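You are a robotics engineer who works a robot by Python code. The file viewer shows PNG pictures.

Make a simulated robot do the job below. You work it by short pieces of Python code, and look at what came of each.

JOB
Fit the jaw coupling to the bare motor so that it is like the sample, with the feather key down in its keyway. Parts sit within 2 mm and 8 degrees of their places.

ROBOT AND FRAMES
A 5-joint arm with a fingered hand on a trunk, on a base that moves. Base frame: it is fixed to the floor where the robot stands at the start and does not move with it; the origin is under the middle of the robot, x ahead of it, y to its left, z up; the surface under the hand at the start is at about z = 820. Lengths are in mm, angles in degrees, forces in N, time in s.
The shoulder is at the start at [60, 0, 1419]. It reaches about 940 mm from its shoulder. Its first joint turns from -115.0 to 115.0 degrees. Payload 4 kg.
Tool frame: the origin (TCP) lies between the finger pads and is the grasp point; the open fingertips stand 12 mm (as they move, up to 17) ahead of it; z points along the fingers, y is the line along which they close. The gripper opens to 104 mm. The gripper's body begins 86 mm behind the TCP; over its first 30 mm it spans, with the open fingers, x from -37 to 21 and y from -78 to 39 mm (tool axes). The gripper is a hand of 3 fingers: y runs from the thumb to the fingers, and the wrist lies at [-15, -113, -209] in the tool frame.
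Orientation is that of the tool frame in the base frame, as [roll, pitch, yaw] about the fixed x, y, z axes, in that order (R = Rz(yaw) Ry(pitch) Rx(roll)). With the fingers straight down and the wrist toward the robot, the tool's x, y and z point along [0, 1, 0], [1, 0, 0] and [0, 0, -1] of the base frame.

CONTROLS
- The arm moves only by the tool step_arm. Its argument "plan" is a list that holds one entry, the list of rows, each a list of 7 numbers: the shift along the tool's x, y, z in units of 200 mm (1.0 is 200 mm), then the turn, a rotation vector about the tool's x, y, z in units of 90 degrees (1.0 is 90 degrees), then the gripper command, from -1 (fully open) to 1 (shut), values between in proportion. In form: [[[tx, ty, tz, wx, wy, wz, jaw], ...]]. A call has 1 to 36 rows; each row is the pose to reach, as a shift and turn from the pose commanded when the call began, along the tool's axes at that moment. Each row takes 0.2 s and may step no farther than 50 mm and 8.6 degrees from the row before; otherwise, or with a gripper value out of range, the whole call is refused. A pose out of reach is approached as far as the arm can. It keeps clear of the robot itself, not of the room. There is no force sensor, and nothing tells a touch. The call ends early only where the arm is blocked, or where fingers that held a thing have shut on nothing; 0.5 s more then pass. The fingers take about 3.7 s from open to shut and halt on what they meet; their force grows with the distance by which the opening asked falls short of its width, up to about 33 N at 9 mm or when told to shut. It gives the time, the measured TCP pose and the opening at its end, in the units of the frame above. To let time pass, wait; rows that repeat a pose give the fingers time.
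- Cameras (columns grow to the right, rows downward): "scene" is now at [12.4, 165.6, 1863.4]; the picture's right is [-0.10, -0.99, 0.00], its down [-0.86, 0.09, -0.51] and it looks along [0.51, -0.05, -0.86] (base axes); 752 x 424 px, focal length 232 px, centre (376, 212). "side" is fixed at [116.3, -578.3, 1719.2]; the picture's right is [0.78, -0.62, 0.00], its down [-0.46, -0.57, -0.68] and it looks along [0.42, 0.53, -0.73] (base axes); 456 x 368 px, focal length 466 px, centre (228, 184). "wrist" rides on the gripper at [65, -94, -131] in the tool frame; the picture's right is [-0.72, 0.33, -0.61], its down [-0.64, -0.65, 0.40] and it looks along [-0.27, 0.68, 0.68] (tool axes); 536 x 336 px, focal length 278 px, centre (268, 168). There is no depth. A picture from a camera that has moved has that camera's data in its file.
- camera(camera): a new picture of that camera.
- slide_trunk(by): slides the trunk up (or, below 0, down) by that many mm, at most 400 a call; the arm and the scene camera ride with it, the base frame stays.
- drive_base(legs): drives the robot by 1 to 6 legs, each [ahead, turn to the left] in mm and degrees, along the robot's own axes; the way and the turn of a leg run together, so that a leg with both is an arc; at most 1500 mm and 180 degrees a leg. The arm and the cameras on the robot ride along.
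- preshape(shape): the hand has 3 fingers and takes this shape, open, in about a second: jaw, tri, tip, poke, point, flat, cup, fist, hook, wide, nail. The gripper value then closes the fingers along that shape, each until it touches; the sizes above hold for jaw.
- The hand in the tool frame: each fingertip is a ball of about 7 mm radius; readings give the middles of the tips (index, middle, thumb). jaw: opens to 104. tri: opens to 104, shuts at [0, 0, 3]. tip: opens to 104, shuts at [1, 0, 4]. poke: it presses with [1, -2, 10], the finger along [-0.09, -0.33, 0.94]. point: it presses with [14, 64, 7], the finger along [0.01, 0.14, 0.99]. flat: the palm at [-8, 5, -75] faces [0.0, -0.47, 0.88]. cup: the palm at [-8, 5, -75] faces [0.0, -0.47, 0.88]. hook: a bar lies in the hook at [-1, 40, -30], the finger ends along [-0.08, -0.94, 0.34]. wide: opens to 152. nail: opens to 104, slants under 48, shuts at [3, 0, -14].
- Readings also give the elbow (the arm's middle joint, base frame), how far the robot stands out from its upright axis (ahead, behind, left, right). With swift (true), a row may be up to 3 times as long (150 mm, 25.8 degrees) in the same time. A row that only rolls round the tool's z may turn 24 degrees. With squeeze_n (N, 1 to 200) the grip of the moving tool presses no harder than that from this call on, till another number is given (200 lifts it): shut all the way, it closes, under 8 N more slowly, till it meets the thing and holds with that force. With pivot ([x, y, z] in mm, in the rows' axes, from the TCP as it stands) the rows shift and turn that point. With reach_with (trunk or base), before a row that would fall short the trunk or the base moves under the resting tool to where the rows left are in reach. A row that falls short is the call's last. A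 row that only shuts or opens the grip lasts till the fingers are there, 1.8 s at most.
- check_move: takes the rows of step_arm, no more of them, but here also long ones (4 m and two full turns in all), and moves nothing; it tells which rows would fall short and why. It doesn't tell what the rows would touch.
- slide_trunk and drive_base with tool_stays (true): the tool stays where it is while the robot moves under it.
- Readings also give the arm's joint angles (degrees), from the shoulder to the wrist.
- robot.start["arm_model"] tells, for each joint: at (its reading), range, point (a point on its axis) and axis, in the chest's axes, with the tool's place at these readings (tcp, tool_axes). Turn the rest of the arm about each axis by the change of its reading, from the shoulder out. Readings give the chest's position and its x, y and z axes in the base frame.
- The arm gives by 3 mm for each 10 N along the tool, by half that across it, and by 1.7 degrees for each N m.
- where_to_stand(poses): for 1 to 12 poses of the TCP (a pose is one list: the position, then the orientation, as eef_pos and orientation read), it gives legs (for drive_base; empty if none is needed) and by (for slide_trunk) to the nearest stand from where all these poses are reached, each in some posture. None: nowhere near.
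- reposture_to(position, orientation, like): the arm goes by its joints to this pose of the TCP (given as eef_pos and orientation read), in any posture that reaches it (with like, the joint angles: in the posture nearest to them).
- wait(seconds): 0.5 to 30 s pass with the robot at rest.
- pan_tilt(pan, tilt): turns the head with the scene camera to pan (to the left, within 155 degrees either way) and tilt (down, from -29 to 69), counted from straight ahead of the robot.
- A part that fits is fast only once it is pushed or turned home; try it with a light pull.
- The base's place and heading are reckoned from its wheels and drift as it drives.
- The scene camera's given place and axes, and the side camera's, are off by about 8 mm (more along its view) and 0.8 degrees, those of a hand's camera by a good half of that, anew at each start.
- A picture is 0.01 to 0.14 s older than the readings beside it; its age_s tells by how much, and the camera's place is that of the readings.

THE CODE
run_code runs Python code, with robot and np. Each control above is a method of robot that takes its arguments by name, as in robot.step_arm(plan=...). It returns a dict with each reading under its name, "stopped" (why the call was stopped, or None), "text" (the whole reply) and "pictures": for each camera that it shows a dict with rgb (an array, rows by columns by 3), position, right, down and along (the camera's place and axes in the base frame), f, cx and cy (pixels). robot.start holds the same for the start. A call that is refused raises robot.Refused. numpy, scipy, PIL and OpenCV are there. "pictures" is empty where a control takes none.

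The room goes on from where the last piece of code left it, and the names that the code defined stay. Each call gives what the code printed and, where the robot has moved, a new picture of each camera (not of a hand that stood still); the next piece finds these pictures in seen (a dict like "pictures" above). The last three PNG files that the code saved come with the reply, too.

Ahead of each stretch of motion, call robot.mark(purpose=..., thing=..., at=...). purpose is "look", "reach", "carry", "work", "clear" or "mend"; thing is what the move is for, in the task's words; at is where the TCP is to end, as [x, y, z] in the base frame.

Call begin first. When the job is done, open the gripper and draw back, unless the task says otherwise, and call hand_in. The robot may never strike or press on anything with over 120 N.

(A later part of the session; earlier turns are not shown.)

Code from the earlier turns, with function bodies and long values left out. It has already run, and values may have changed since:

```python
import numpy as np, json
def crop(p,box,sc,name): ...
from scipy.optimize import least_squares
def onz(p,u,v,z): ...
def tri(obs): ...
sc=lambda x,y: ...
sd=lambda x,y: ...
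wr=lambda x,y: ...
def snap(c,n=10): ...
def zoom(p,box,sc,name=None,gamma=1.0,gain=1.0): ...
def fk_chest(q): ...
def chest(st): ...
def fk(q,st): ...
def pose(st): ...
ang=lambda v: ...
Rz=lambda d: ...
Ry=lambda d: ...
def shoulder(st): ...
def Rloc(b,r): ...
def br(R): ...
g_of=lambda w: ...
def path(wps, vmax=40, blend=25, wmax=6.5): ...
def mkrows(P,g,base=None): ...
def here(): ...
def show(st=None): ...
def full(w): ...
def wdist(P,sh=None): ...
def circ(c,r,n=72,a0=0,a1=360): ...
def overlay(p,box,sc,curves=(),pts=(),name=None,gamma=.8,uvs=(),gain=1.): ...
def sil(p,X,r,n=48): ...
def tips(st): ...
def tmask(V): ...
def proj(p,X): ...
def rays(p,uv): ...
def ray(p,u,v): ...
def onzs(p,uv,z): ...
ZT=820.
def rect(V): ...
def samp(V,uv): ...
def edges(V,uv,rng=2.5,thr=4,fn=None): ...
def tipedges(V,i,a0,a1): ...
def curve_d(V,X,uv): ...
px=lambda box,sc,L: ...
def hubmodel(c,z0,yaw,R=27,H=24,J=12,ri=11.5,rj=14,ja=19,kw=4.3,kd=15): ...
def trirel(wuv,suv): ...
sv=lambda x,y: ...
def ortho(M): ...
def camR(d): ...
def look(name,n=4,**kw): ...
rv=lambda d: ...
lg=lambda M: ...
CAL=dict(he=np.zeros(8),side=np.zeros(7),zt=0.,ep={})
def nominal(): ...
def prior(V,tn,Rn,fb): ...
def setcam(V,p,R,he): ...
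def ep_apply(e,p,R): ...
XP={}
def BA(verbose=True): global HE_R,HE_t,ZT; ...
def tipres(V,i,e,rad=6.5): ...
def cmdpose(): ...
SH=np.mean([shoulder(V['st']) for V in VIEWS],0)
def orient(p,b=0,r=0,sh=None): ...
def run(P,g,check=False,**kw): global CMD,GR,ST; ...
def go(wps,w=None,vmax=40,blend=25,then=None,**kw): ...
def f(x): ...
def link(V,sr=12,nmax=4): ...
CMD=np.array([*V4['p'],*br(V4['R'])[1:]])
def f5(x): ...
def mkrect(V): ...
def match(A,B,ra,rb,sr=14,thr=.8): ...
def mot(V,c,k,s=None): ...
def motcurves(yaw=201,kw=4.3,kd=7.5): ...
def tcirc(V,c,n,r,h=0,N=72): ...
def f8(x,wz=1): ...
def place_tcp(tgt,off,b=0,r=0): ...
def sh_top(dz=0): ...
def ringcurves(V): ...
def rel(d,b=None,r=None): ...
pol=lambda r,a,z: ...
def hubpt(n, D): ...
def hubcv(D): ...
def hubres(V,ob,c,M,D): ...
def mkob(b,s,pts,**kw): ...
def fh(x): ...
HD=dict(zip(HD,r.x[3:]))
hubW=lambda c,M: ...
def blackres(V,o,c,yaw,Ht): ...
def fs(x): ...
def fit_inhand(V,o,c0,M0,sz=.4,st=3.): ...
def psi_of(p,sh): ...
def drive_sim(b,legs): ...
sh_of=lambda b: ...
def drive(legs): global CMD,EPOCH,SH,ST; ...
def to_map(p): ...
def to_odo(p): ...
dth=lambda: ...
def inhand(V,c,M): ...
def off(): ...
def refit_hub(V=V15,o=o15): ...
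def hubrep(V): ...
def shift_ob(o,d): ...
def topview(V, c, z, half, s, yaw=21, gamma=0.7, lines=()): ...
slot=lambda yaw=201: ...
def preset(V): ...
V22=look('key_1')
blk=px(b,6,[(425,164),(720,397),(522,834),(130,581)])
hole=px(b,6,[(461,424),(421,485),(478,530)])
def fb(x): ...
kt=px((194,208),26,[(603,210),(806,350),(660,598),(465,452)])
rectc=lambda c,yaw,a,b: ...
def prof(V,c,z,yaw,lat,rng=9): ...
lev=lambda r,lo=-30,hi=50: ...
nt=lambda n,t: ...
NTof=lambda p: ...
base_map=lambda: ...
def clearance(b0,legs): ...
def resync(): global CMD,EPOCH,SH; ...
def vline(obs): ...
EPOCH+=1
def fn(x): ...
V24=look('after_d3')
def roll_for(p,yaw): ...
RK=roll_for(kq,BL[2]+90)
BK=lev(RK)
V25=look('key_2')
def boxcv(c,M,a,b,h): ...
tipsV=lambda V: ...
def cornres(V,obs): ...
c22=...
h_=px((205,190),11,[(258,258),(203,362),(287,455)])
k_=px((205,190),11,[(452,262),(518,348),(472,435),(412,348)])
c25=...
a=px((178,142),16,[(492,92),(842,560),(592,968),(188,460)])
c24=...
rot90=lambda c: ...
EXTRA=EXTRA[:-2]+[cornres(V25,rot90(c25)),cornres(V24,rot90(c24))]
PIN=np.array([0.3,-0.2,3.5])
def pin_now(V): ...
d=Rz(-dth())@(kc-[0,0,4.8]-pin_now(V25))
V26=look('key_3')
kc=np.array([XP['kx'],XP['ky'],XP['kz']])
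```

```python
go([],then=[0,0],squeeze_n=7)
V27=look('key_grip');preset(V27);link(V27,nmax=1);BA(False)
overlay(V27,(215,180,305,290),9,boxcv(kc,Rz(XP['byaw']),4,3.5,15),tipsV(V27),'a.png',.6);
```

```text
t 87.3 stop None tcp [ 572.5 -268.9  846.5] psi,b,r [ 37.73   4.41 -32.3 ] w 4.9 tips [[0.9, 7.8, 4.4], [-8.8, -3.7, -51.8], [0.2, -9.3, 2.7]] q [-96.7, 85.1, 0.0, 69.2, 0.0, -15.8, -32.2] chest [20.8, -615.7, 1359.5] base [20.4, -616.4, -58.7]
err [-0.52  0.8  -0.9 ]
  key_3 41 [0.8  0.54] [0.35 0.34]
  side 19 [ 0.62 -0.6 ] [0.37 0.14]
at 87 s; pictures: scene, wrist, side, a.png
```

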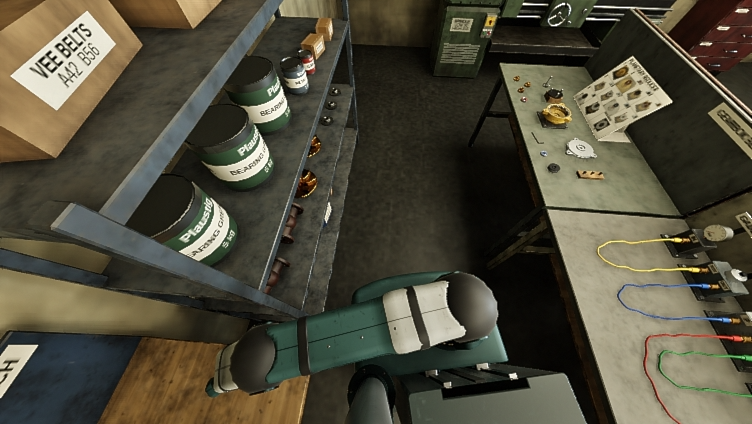

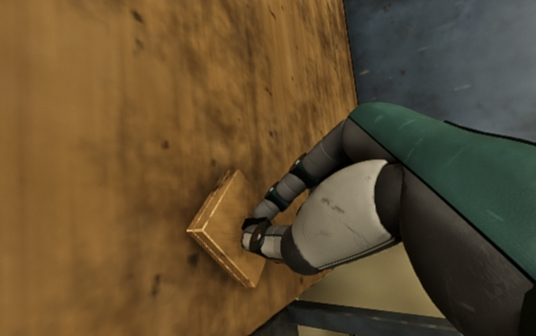

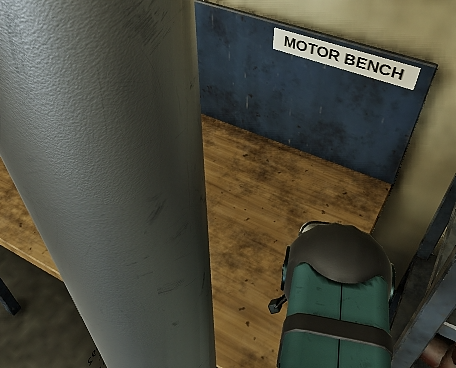

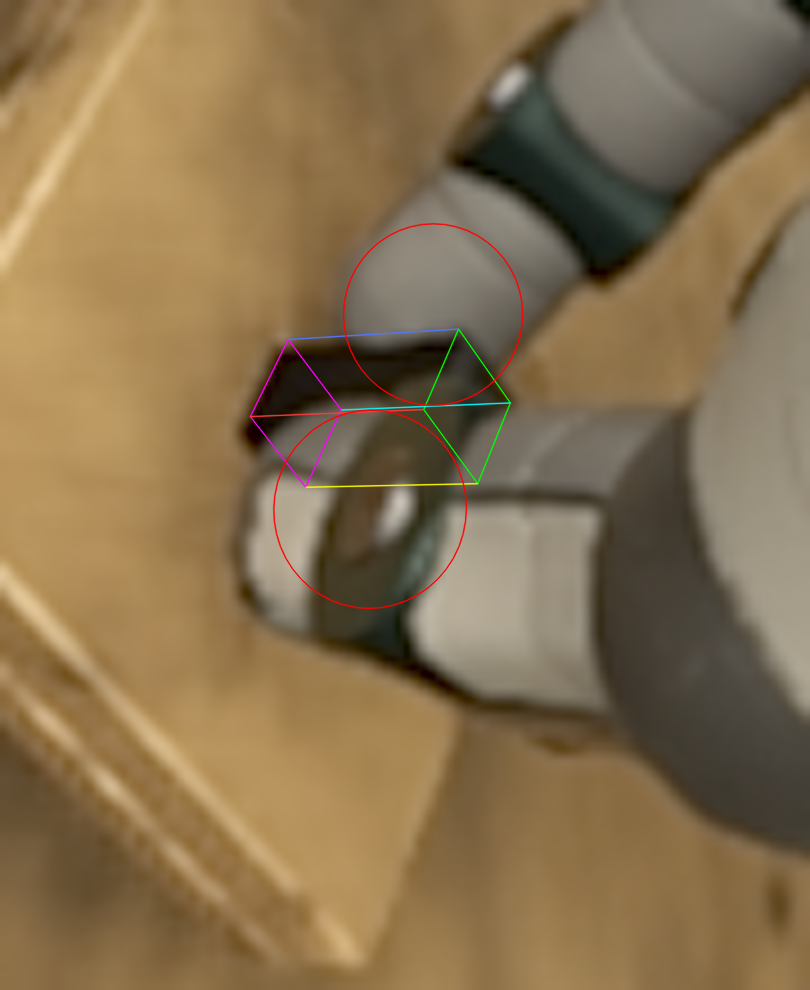

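```python
robot.mark(purpose='carry',thing='feather key',at=[348,205,980])
go([rel([0,0,26])],vmax=7)
V28=look('key_up',n=6);preset(V28);link(V28,nmax=1);BA(False)
keyC=V27['R'].T@(kc-V27['p']);keyM=V27['R'].T@Rz(XP['byaw']);print(keyC)
overlay(V28,(215,185,295,265),13,boxcv(*inhand(V28,keyC,keyM),4,3.5,24),[],'a.png',.55);zoom(V28,(215,185,295,265),13,'b.png',.55);
```

```text
t 88.9 stop None tcp [ 571.8 -268.2  872.4] psi,b,r [ 37.81   4.49 -32.24] w 5.0 tips [[0.5, 8.5, 3.7], [-8.3, -3.9, -52.7], [0.2, -9.3, 2.7]] q [-96.8, 80.7, 0.0, 73.5, 0.0, -15.8, -32.2] chest [20.8, -615.7, 1359.5] base [20.4, -616.4, -58.7]
err [-1.22  1.5  -1.  ]
  after_d3 53 [-1.89  6.84] [0.25 0.25]
  side 25 [ 0.88 -0.35] [0.35 0.12]
[-1.63 -0.67 -1.31]
at 89 s; pictures: scene, wrist, side, a.png, b.png
```

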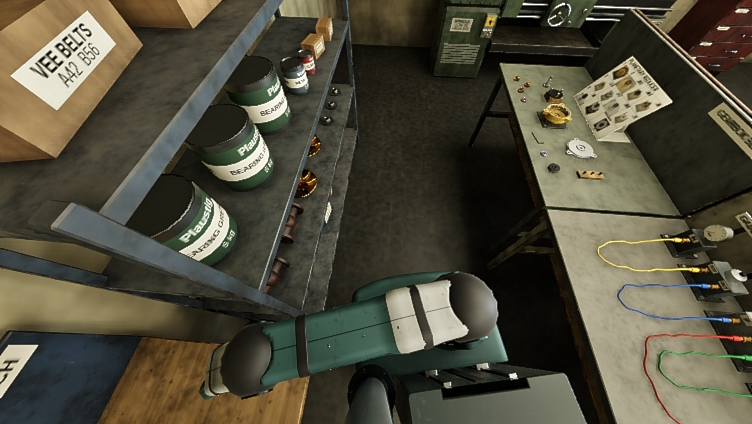

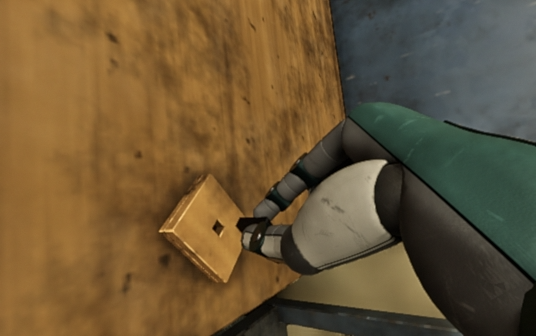

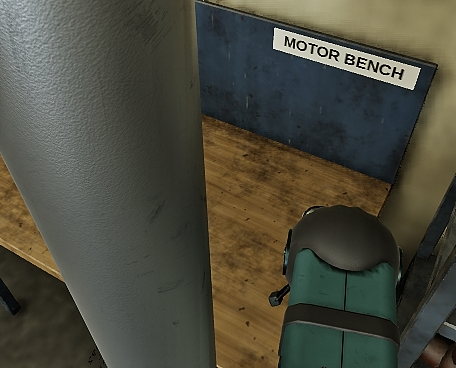

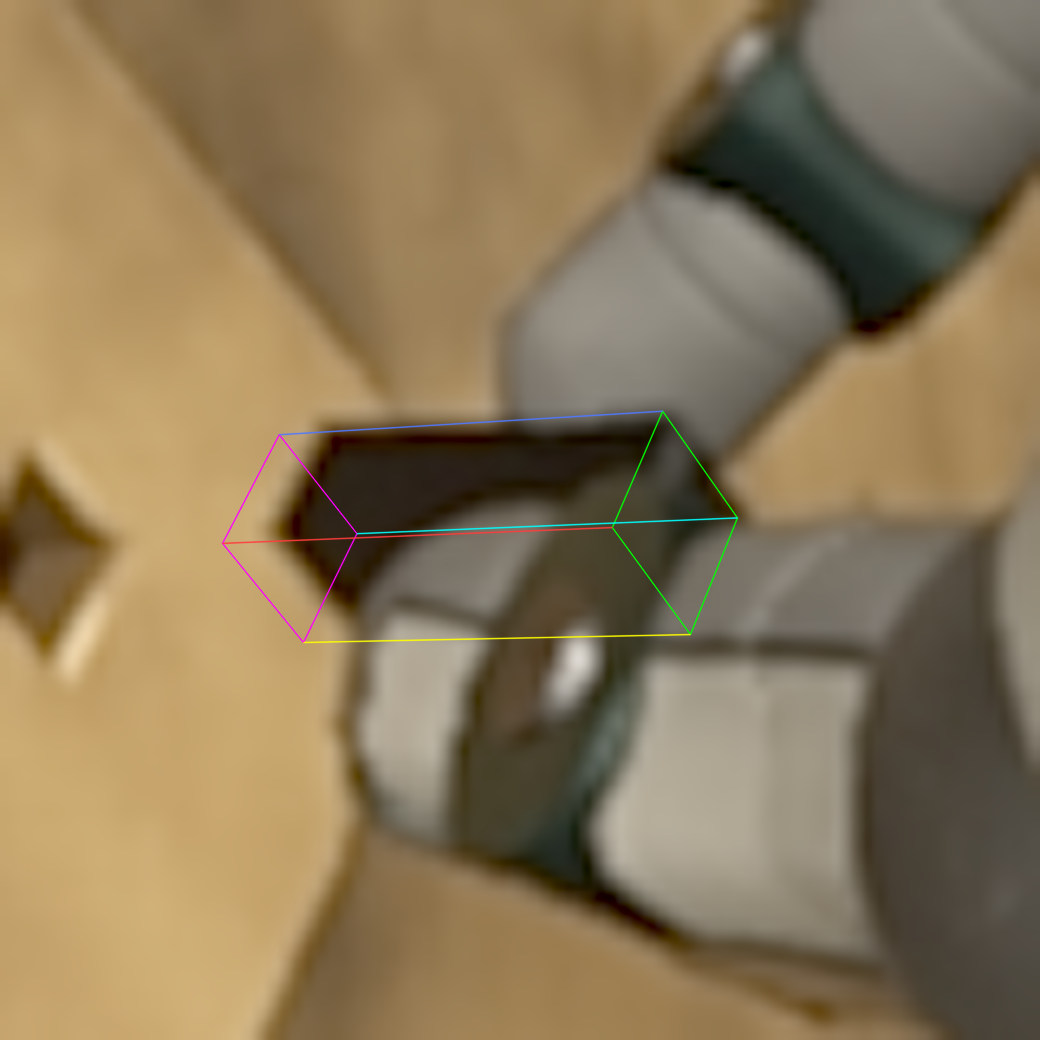

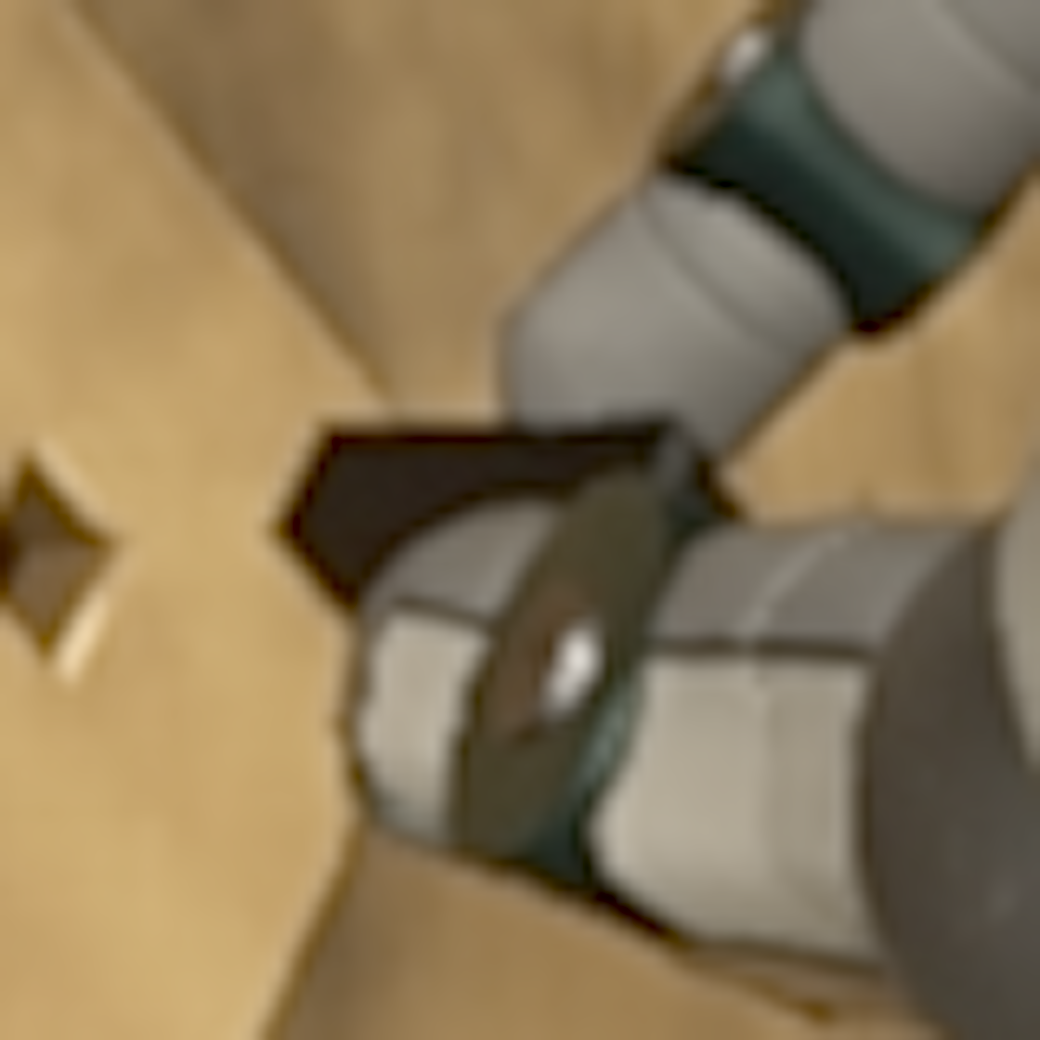

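```python
zoom(V28,(205,216,230,241),40,'a.png',.7)
b=(215,185)
ko={(-1,1,1):px(b,13,(316,414)),(-1,-1,1):px(b,13,(260,528)),(-1,1,0):px(b,13,(676,413)),(1,1,0):px(b,13,(747,522))}
def fit_key(V,ko,L):
    def fn(x):
        c=V['p']+V['R']@(keyC+x[:3]);M=V['R']@keyM@rv(x[3:])
        o=[(proj(V,c+M@[sx*3.95,sy*3.35,-L*sz])-uv)/.4 for (sx,sy,sz),uv in ko.items()]
        pin=keyM.T@x[:3]+(rv(x[3:])-np.eye(3))@[0,0,-5]
        return np.r_[np.concatenate(o),pin/[.4,.8,.4],x[3:]/5]
    r=least_squares(fn,np.zeros(6));x=r.x;M=keyM@rv(x[3:]);bot=keyC+x[:3]+M@[0,0,-L]
    print(L,'top shift',keyM.T@x[:3],'rot',x[3:],'bottom shift',keyM.T@(bot-keyC),'cost',round(r.cost,1));return keyC+x[:3],M,bot
for L in(20,21,22,23): fit_key(V28,ko,L)
```

```text
20 top shift [0.46 0.3  0.13] rot [-3.42  7.89  0.78] bottom shift [ -2.28  -0.9  -19.65] cost 9.9
21 top shift [0.44 0.29 0.23] rot [-1.17  5.15  0.65] bottom shift [ -1.44  -0.15 -20.68] cost 3.5
22 top shift [0.34 0.22 0.3 ] rot [1.16 2.3  0.49] bottom shift [ -0.54   0.66 -21.68] cost 1.7
23 top shift [0.22 0.12 0.34] rot [ 3.3  -0.34  0.29] bottom shift [  0.35   1.45 -22.62] cost 2.3
at 89 s; pictures: a.png
```

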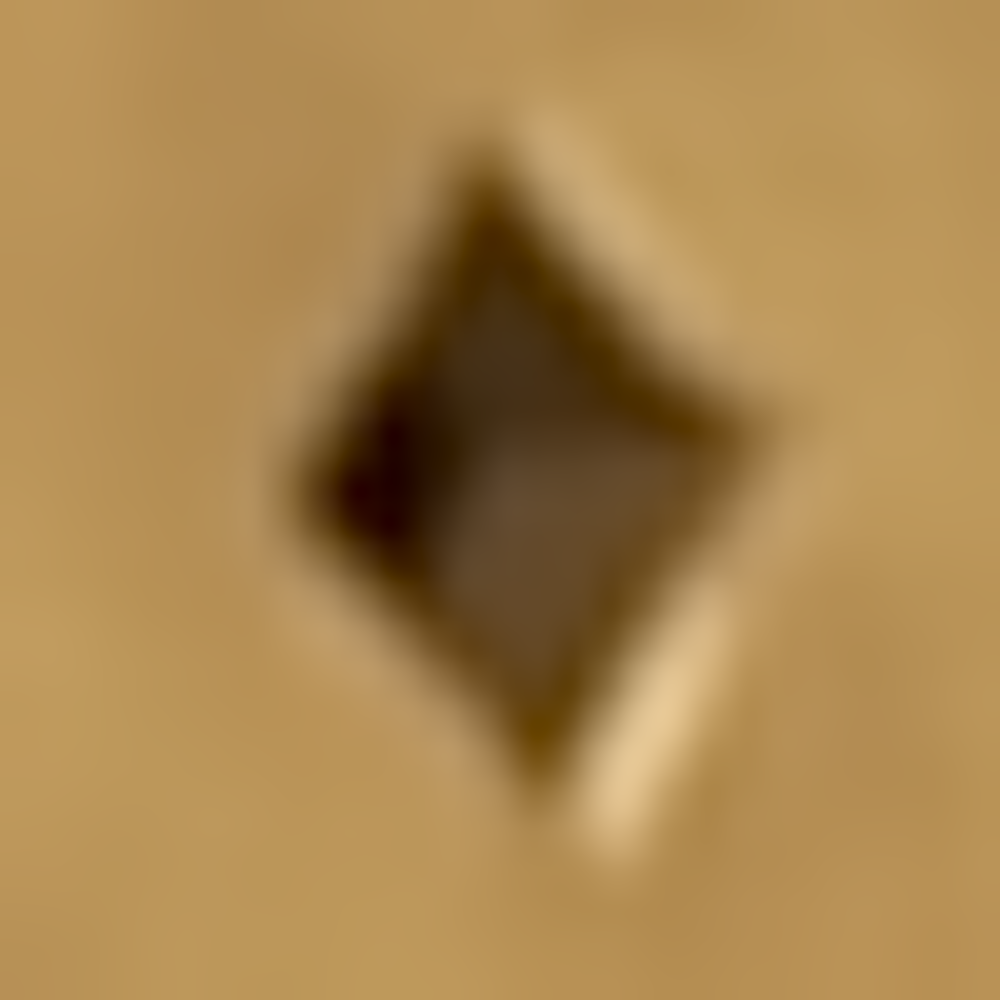

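```python
A=onz(V28,205+800/40,216+425/40,XP['bz']);r=least_squares(lambda z:proj(V28,A-[0,0,z[0]])-[205+490/40,216+445/40],[7]);print('hole depth',r.x,'L',r.x+XP['kz']-XP['bz'])
KL=22.;kTop,kM,kBot=fit_key(V28,ko,KL)
slot_p=sh_top()+pol(11.6,201,0)
def keyyaw(s,b=BK,r=RK): return ang((orient(slot_p,b,r,s)@kM)[:,1])
def keyyaw2(s,b=BK,r=RK):
    p=slot_p.copy()
    for i in range(3): p=slot_p-orient(p,b,r,s)@kBot
    return ang((orient(p,b,r,s)@kM)[:,1])
b0=base_map();print(b0,NTof(b0))
def fn(x):
    b=drive_sim(b0,[[-480,x[0]],[x[1],x[2]]]);s=sh_of(b)
    return [keyyaw2(s)-21,(NTof(s)[0]+35)/10,b[2]+70]
r=least_squares(fn,[-30,-450,20]);legs=[[-480,float(r.x[0])],[float(r.x[1]),float(r.x[2])]];bK2=drive_sim(b0,legs);print(legs,bK2,NTof(bK2),clearance(b0,legs))
c=nt(350,-480);loc=Rz(-b0[2])@(c-[b0[0],b0[1],0]);b=np.array(b0);tr=[]
for s,t in legs:
    for i in range(4): b=drive_sim(b,[[s/4,t/4]]);tr.append((NTof(Rz(b[2])@loc+[b[0],b[1],0]).round(),NTof(b).round()))
print(tr)
c=to_odo(c);wp=[(c[0],c[1],1045,BK,RK)];go(wp,check=True)
```

```text
hole depth [7.66] L [22.46]
22.0 top shift [0.34 0.22 0.3 ] rot [1.16 2.3  0.49] bottom shift [ -0.54   0.66 -21.68] cost 1.7
[  34.24 -622.1   -57.82] [-190.97 -593.05]
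[[-480, -35.29018208645541], [-481.00212807171465, 23.107941902424894]] [-154.52  307.79  -70.  ] [-33.95 342.73] 80.09751858397647
[(array([ 347., -445.]), array([-205., -474.])), (array([ 349., -410.]), array([-201., -354.])), (array([ 356., -376.]), array([-178., -236.])), (array([ 369., -344.]), array([-138., -124.])), (array([ 432., -180.]), array([-94., -12.])), (array([478., -10.]), array([-62., 104.])), (array([507., 164.]), array([-42., 223.])), (array([519., 339.]), array([-34., 343.]))]
7 every row is in reach
fingertips at the last pose, as now bent (base frame): [[495.0, -316.0, 1040.0], [480.0, -323.0, 1097.0], [487.0, -333.0, 1041.0]]
at 89 s; pictures: scene, wrist, side
```

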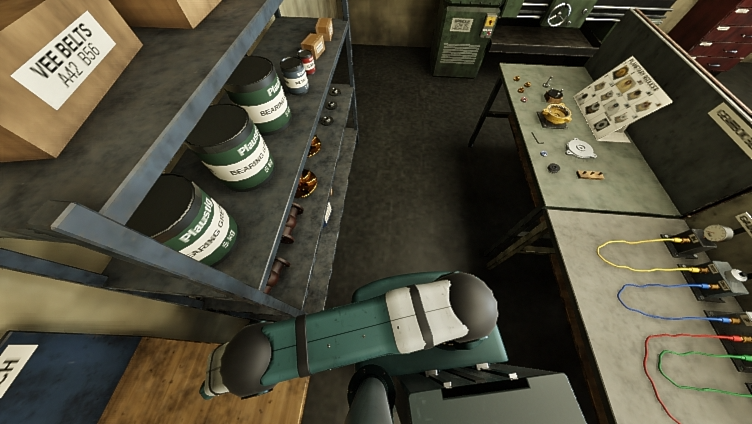

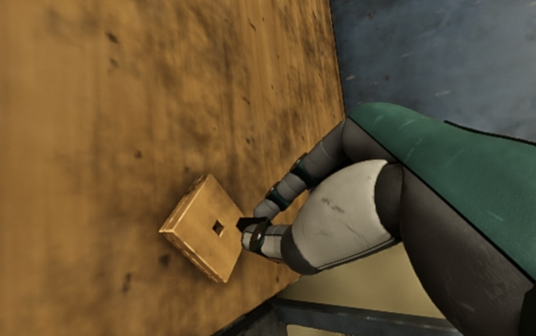

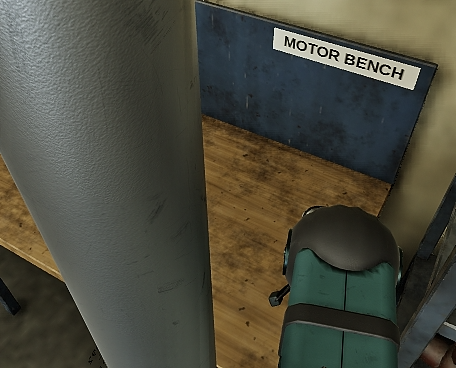

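```python
go([(c[0],c[1],1040,BK,RK)],vmax=32)
drive(legs[:1]);CAL['ep'][EPOCH]=CAL['ep'][EPOCH-1].copy()
V29=look('mid_d4');preset(V29);link(V29,sr=30,nmax=1);BA(False);print(CAL['ep'][EPOCH])
b0=base_map();print(b0,NTof(b0))
def fn(x):
    b=drive_sim(b0,[x]);s=sh_of(b)
    return [(keyyaw2(s)-21)*10,(NTof(s)[0]+35)/5,(b[2]+70)/5]
r=least_squares(fn,[-480,23]);legs=[[float(r.x[0]),float(r.x[1])]];bK2=drive_sim(b0,legs);print(legs,bK2,NTof(bK2),clearance(b0,legs))
overlay(V29,(215,185,295,265),12,boxcv(*inhand(V29,kTop,kM),3.95,3.35,KL),[],'a.png',.55);
```

```text
t 91.2 stop None tcp [ 490.4 -322.2 1037.8] psi,b,r [ 38.8    4.49 -31.91] w 5.1 tips [[0.5, 8.5, 3.7], [-8.8, -3.2, -56.3], [0.1, -10.0, 2.2]] q [-97.6, 47.6, 0.0, 112.5, 0.0, -21.6, -32.1] chest [20.8, -615.7, 1359.5] base [20.4, -616.4, -58.7]
err [-0.11  2.29 -2.2 ]
t 94.1 stop None tcp [ 466.8 -209.  1038.2] psi,b,r [  3.21   4.45 -32.11] w 5.1 tips [[0.5, 8.5, 3.7], [-8.8, -4.3, -54.6], [0.1, -10.0, 2.2]] q [-97.6, 47.5, 0.0, 112.5, 0.0, -21.5, -32.0] chest [-86.9, -174.9, 1359.5] base [-88.3, -177.1, -94.3]
cmd [ 464.58 -210.98 1039.99    4.75  -32.4 ] err [ 2.22  1.98 -1.79]
  after_d3 126 [-2.59 16.59] [0.17 0.14]
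  side 115 [0.03 9.37] [0.8  0.32]
[-3.04  8.92  1.2 ]
[ -81.78 -175.31  -93.17] [-139.17 -134.36]
[[-491.89420001975725, 23.514424778120997]] [-154.73  307.66  -69.65] [-34.2  342.67] 80.3050588784086
at 94 s; pictures: scene, wrist, side, a.png
```

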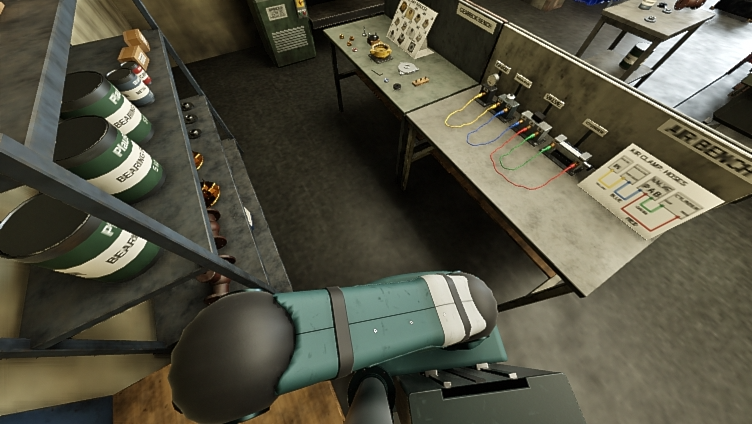

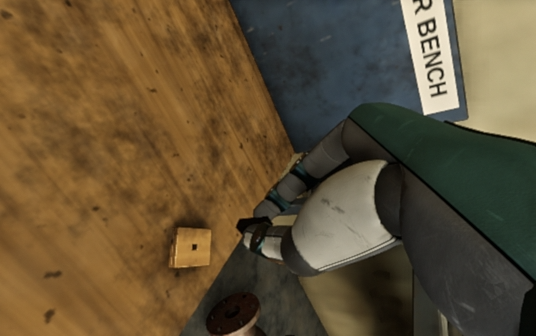

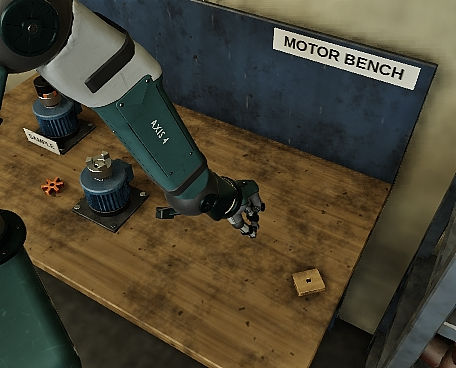

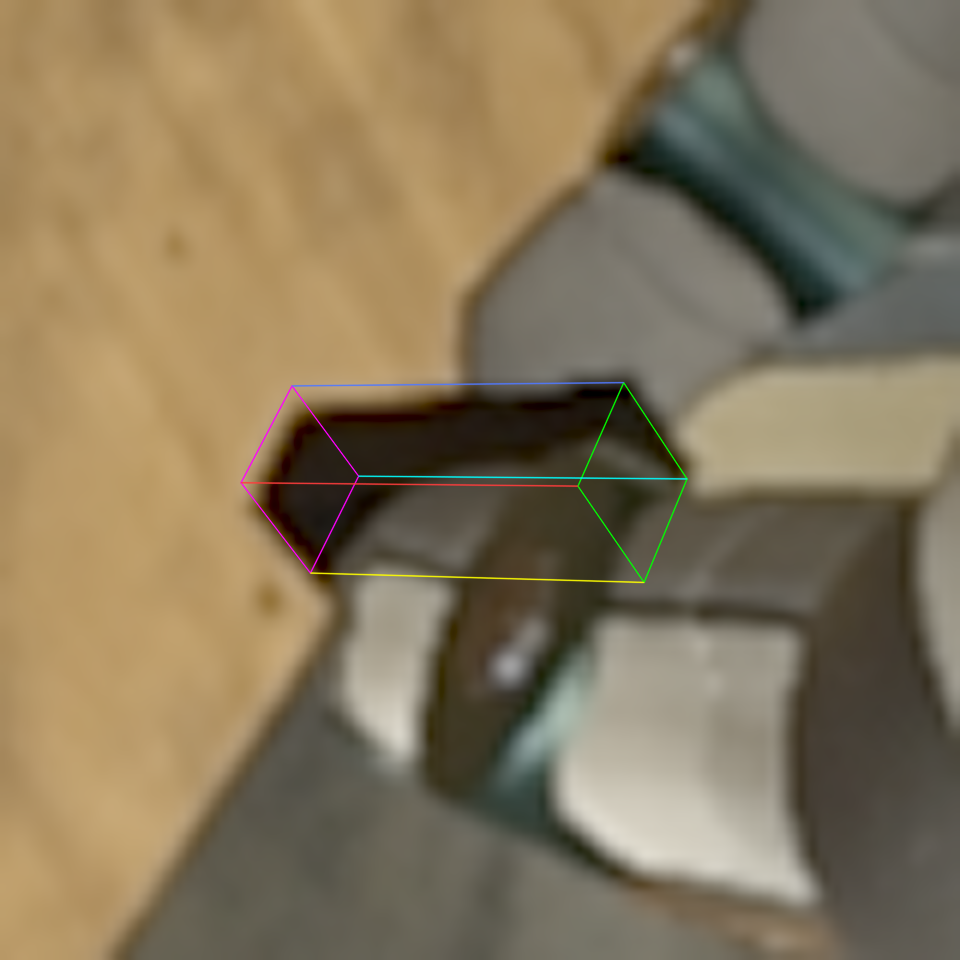

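```python
drive(legs);CAL['ep'][EPOCH]=CAL['ep'][EPOCH-1].copy()
V30=look('after_d4');preset(V30);link(V30,sr=30,nmax=3);BA(False);print(CAL['ep'][EPOCH])
b0=base_map();print(b0,NTof(b0),'key yaw',keyyaw2(to_map(SH)))
overlay(V30,(215,185,295,265),12,boxcv(*inhand(V30,kTop,kM),3.95,3.35,KL),[],'a.png',.55);
```

```text
t 97.2 stop None tcp [ 368.3  488.4 1037.9] psi,b,r [ 27.41   4.45 -32.11] w 2.9 tips [[0.5, 8.5, 3.7], [-9.4, -4.4, -54.0], [-0.7, -10.0, 3.2]] q [-97.6, 47.6, 0.0, 112.6, 0.0, -21.6, -32.0] chest [-150.1, 291.8, 1359.3] base [-148.0, 289.9, -70.0]
cmd [ 367.59  485.26 1039.83    4.75  -32.4 ] err [ 0.71  3.14 -1.93]
  shaft_4 4 [2.08 1.63] [0.03 0.04]
  shaft_3 5 [0.99 0.33] [0.16 0.69]
  shaft_2 4 [0.39 0.49] [0.12 0.03]
  side 3 [ 3.   -2.96] [0.39 0.54]
[-3.68  9.47  0.92]
[-155.01  292.99  -69.21] [-39.72 329.08] key yaw 22.72656571800229
at 97 s; pictures: scene, wrist, side, a.png
```

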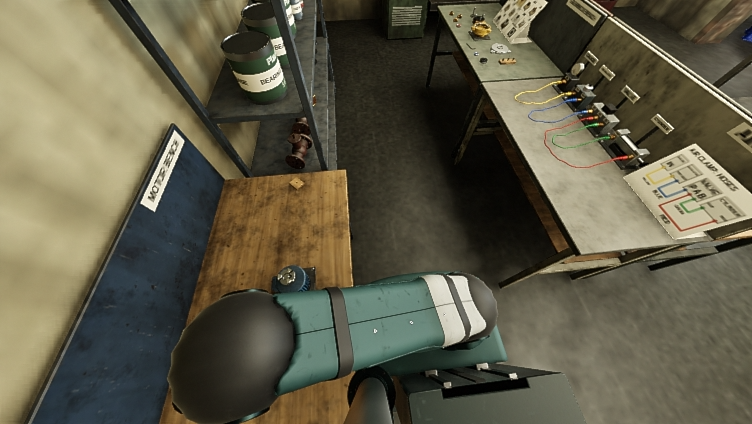

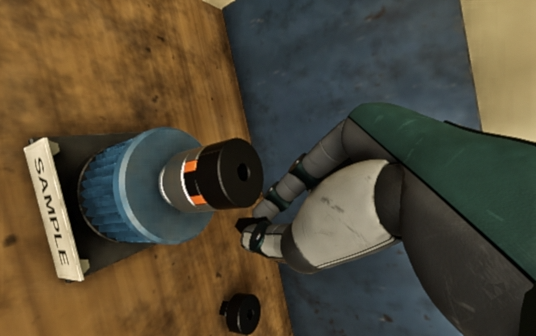

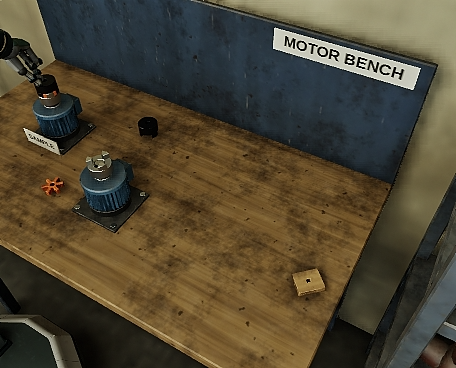

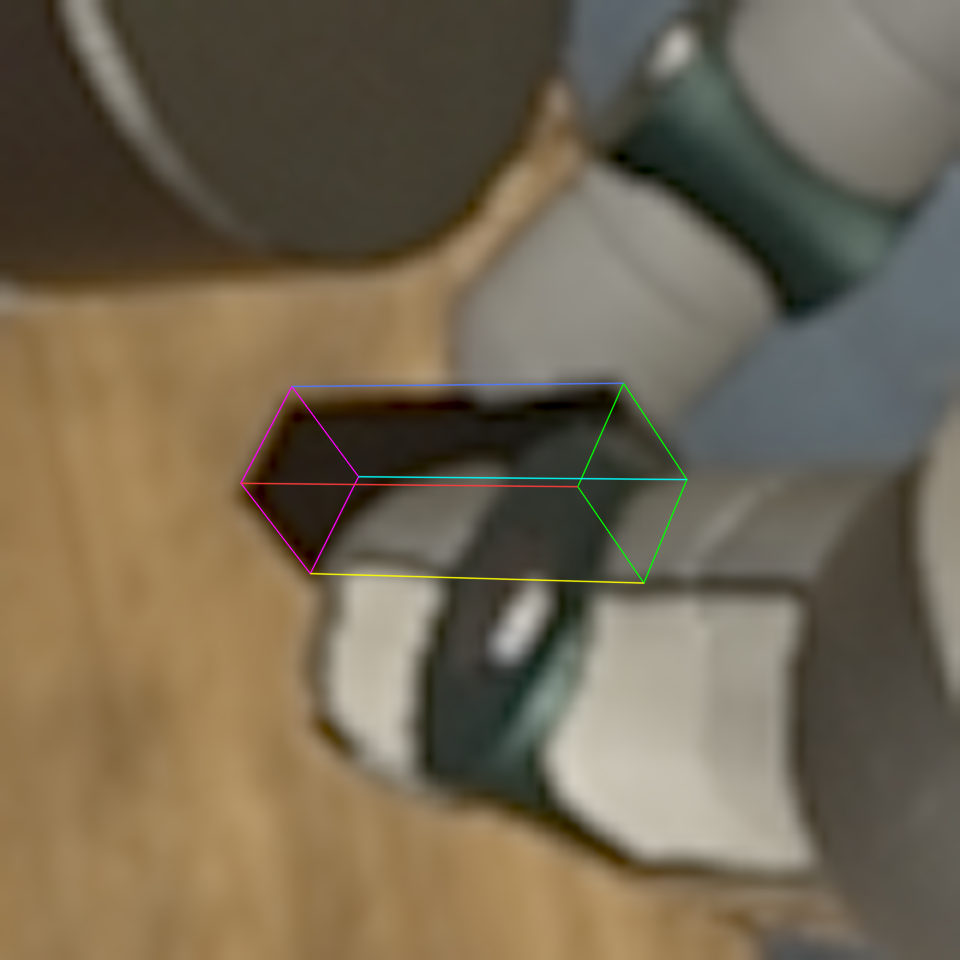

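```python
def best_br(tgt_odo,offs,Mtool,Mwant,w=(1,1,1),x0=None):
    def fn(x):
        p=place_tcp(tgt_odo,offs,*x);return lg(Mwant.T@Rz(dth())@orient(p,*x)@Mtool)*w
    r=least_squares(fn,x0 if x0 is not None else CMD[3:]);print('b,r',r.x,'ang err',r.fun/w);return r.x
b=(215,185)
ko={(-1,1,1):px(b,12,(292,398)),(-1,-1,1):px(b,12,(242,497)),(-1,1,0):px(b,12,(621,381)),(1,1,0):px(b,12,(686,476))}
kTop,kM,kBot=fit_key(V30,ko,22.2)
bb,rr=best_br(to_odo(slot_p),kBot,kM,Rz(21-90))
t=place_tcp(to_odo(slot_p+[0,0,7]),kBot,bb,rr)-Rz(-30)@off();print(t,off())
robot.mark(purpose='carry',thing='feather key',at=[float(t[0]),float(t[1]),float(t[2]-14)])
go([(t[0],t[1]+4,t[2]+32,bb+.3,rr-.2),(*t,bb+.3,rr-.2)],vmax=28,blend=14)
V31=look('key_over');preset(V31);link(V31,nmax=3);BA()
def slot_now(): return sh_top()+pol(11.6,201,0)
def keyrep(V,box=(205,185,295,265),s=12):
    c,M=inhand(V,kTop,kM);e=Rz(-21)@(c+M@[0,0,-KL]-slot_now());print('key bottom - slot (radial in, left, up)',e,'ang',lg(Rz(-69).T@M))
    overlay(V,box,s,boxcv(c,M,3.95,3.35,KL)[:2]+[rectc(slot_now(),21,3.9,4.4)]+hubW(sh_top(-HD['H']-.3),Rz(201))[4:],[],'a.png',.6);zoom(V,box,s,'b.png',.55);return e
KL=22.2;keyrep(V31);
```

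```text
22.2 top shift [0.18 0.28 0.26] rot [ 0.49 -0.17  0.49] bottom shift [  0.25   0.47 -21.94] cost 0.7
b,r [  3.97 -31.03] ang err [0.35 0.79 0.66]
[347.88 194.82 993.08] [ 1.23  3.48 -1.75]
t 100.6 stop None tcp [348.2 198.3 991.1] psi,b,r [ -3.88   3.73 -30.76] w 2.9 tips [[0.5, 8.5, 3.7], [-9.4, -4.4, -54.0], [-0.7, -10.0, 3.2]] q [-66.3, 50.7, 0.0, 124.5, 0.0, -36.1, -30.8] chest [-149.2, 291.9, 1359.7] base [-147.9, 289.9, -70.0]
err [ 0.32  3.48 -1.98]
  hub_over 67 [ 6.45 -7.01] [0.38 0.63]
  hub_seat 66 [ 7.07 -8.64] [0.59 0.69]
  hub_over2 67 [ 6.32 -9.58] [0.37 0.72]
  side 21 [ 1.52 -0.13] [0.15 0.2 ]
rms 0.54 n 5998 he [ 2.19 -1.22 -3.1   0.31 -0.13  0.22  0.12  0.04] sd [0.29 0.42 0.57 0.02 0.02 0.03 0.15 0.05] zt 820.28 0.56 ep {1: array([-3.79,  8.21,  0.72]), 2: array([-4.37,  7.77,  0.79]), 3: array([-3.55,  7.23,  0.88]), 4: array([-0.96, -0.14,  1.01]), 5: array([-2.85,  8.97,  1.2 ]), 6: array([-4.21, 10.16,  0.9 ])}
last d [-0.13  0.32 -0.13  0.03  0.03  0.03] p [344.17 208.78 991.9 ] d rms [0.3  0.29 0.26 0.04 0.04 0.02]
{'mx': (357.81, 0.48), 'my': (209.65, 0.32), 'zs': (964.21, 0.66), 'rs': (11.85, 0.16), 'zc': (930.45, 0.67), 'rc': (22.05, 0.14), 'zk': (925.64, 0.83), 'rk': (53.82, 0.34), 'bx': (580.07, 0.42), 'by': (-266.8, 0.35), 'bz': (833.58, 0.61), 'byaw': (-26.04, 0.16), 'ba': (29.92, 0.12), 'bb': (24.86, 0.11), 'ha': (4.64, 0.14), 'hb': (4.02, 0.13), 'kx': (580.41, 0.43), 'ky': (-266.72, 0.36), 'kz': (848.38, 0.61), 'ka': (3.91, 0.11), 'kb': (3.24, 0.1)}
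key bottom - slot (radial in, left, up) [-1.72  3.18  7.53] ang [0.28 1.02 0.58]
at 101 s; pictures: scene, wrist, side, a.png, b.png
```

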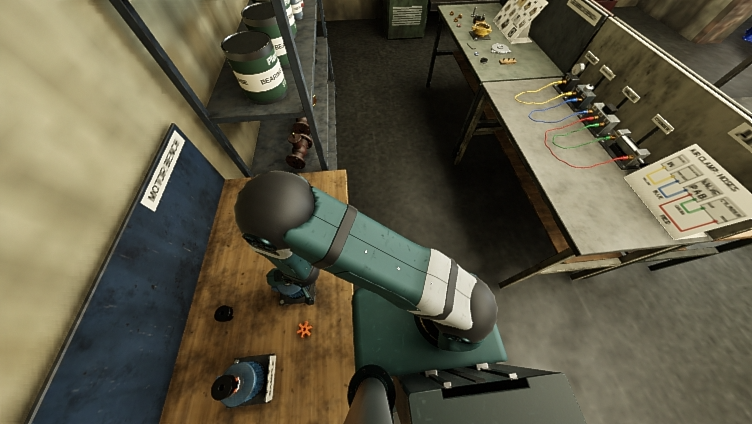

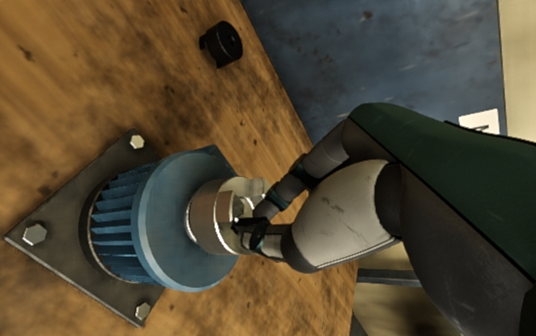

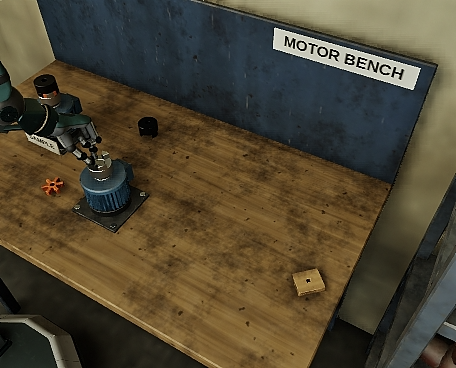

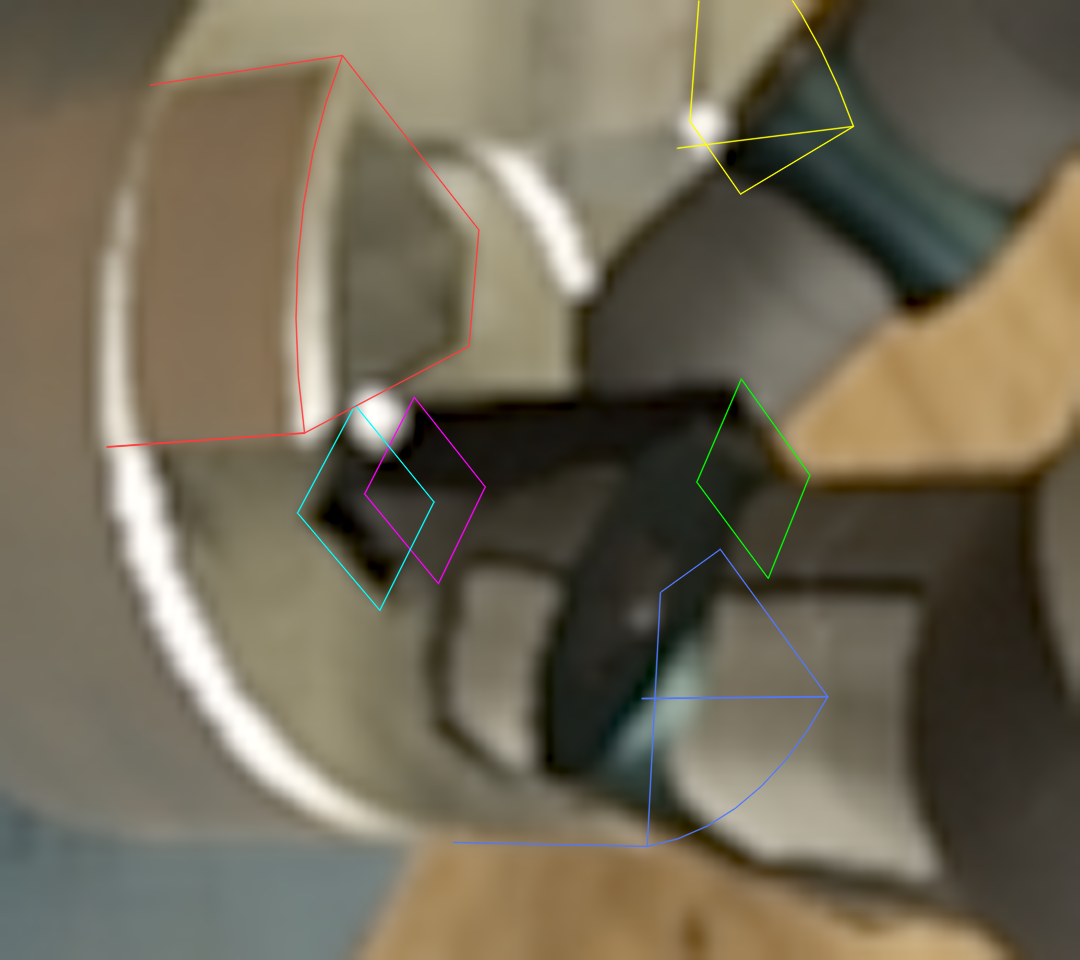

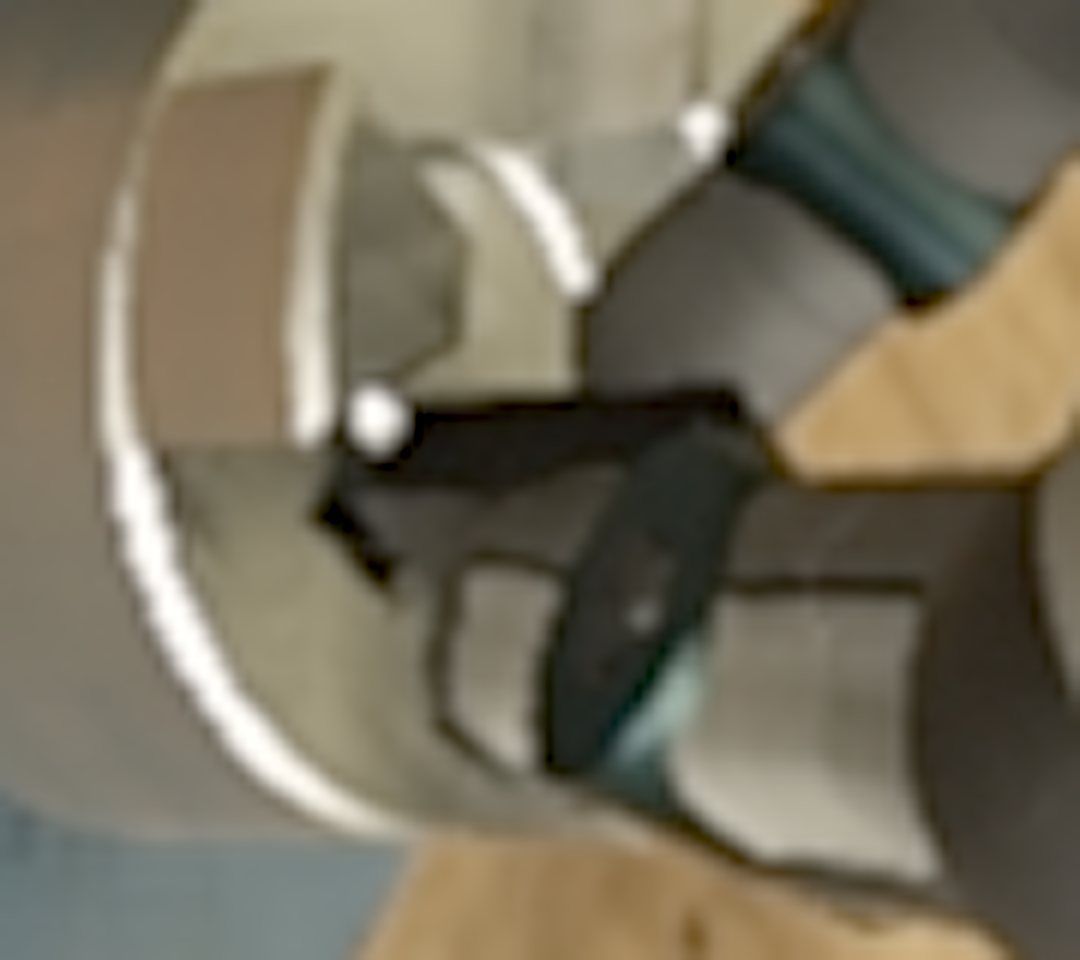

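```python
def refit_key(V,ko):
    global keyC,keyM,kTop,kM,kBot
    kc=np.array([XP['kx'],XP['ky'],XP['kz']]);keyC=V27['R'].T@(kc-V27['p']);keyM=V27['R'].T@Rz(XP['byaw']);kTop,kM,kBot=fit_key(V,ko,KL)
refit_key(V30,ko);e=keyrep(V31);print(keyC)
d=Rz(21-dth())@(np.array([0,0,2.])-e)
go([rel([d[0]*.8,d[1]*.8,d[2]*.5]),rel(d)],vmax=5,blend=2)
V32=look('key_over2',n=6);preset(V32);link(V32,nmax=2);BA(False);refit_key(V30,ko);e=keyrep(V32)
```

```text
22.2 top shift [0.21 0.15 0.26] rot [ 0.55 -0.26  0.45] bottom shift [  0.31   0.36 -21.94] cost 0.7
key bottom - slot (radial in, left, up) [-2.06  3.46  7.68] ang [0.32 0.93 0.58]
[-1.36 -0.9  -1.56]
t 101.7 stop None tcp [350.4 195.7 987.3] psi,b,r [ -4.19   3.82 -31.04] w 2.9 tips [[0.5, 8.5, 3.7], [-9.4, -4.4, -54.0], [-0.7, -10.0, 3.2]] q [-66.0, 51.7, 0.0, 123.4, 0.0, -36.0, -31.0] chest [-149.2, 291.9, 1359.7] base [-147.9, 289.9, -70.0]
err [-0.61  3.42 -0.1 ]
  key_over 74 [ 0.12 -1.86] [0.77 0.22]
  hub_over 66 [ 6.43 -9.05] [0.84 0.56]
  side 21 [ 0.61 -1.91] [0.37 0.13]
22.2 top shift [0.21 0.15 0.26] rot [ 0.55 -0.27  0.45] bottom shift [  0.31   0.36 -21.94] cost 0.7
key bottom - slot (radial in, left, up) [-0.31 -0.94  2.77] ang [0.24 0.77 0.46]
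at 102 s; pictures: scene, wrist, side, a.png, b.png
```

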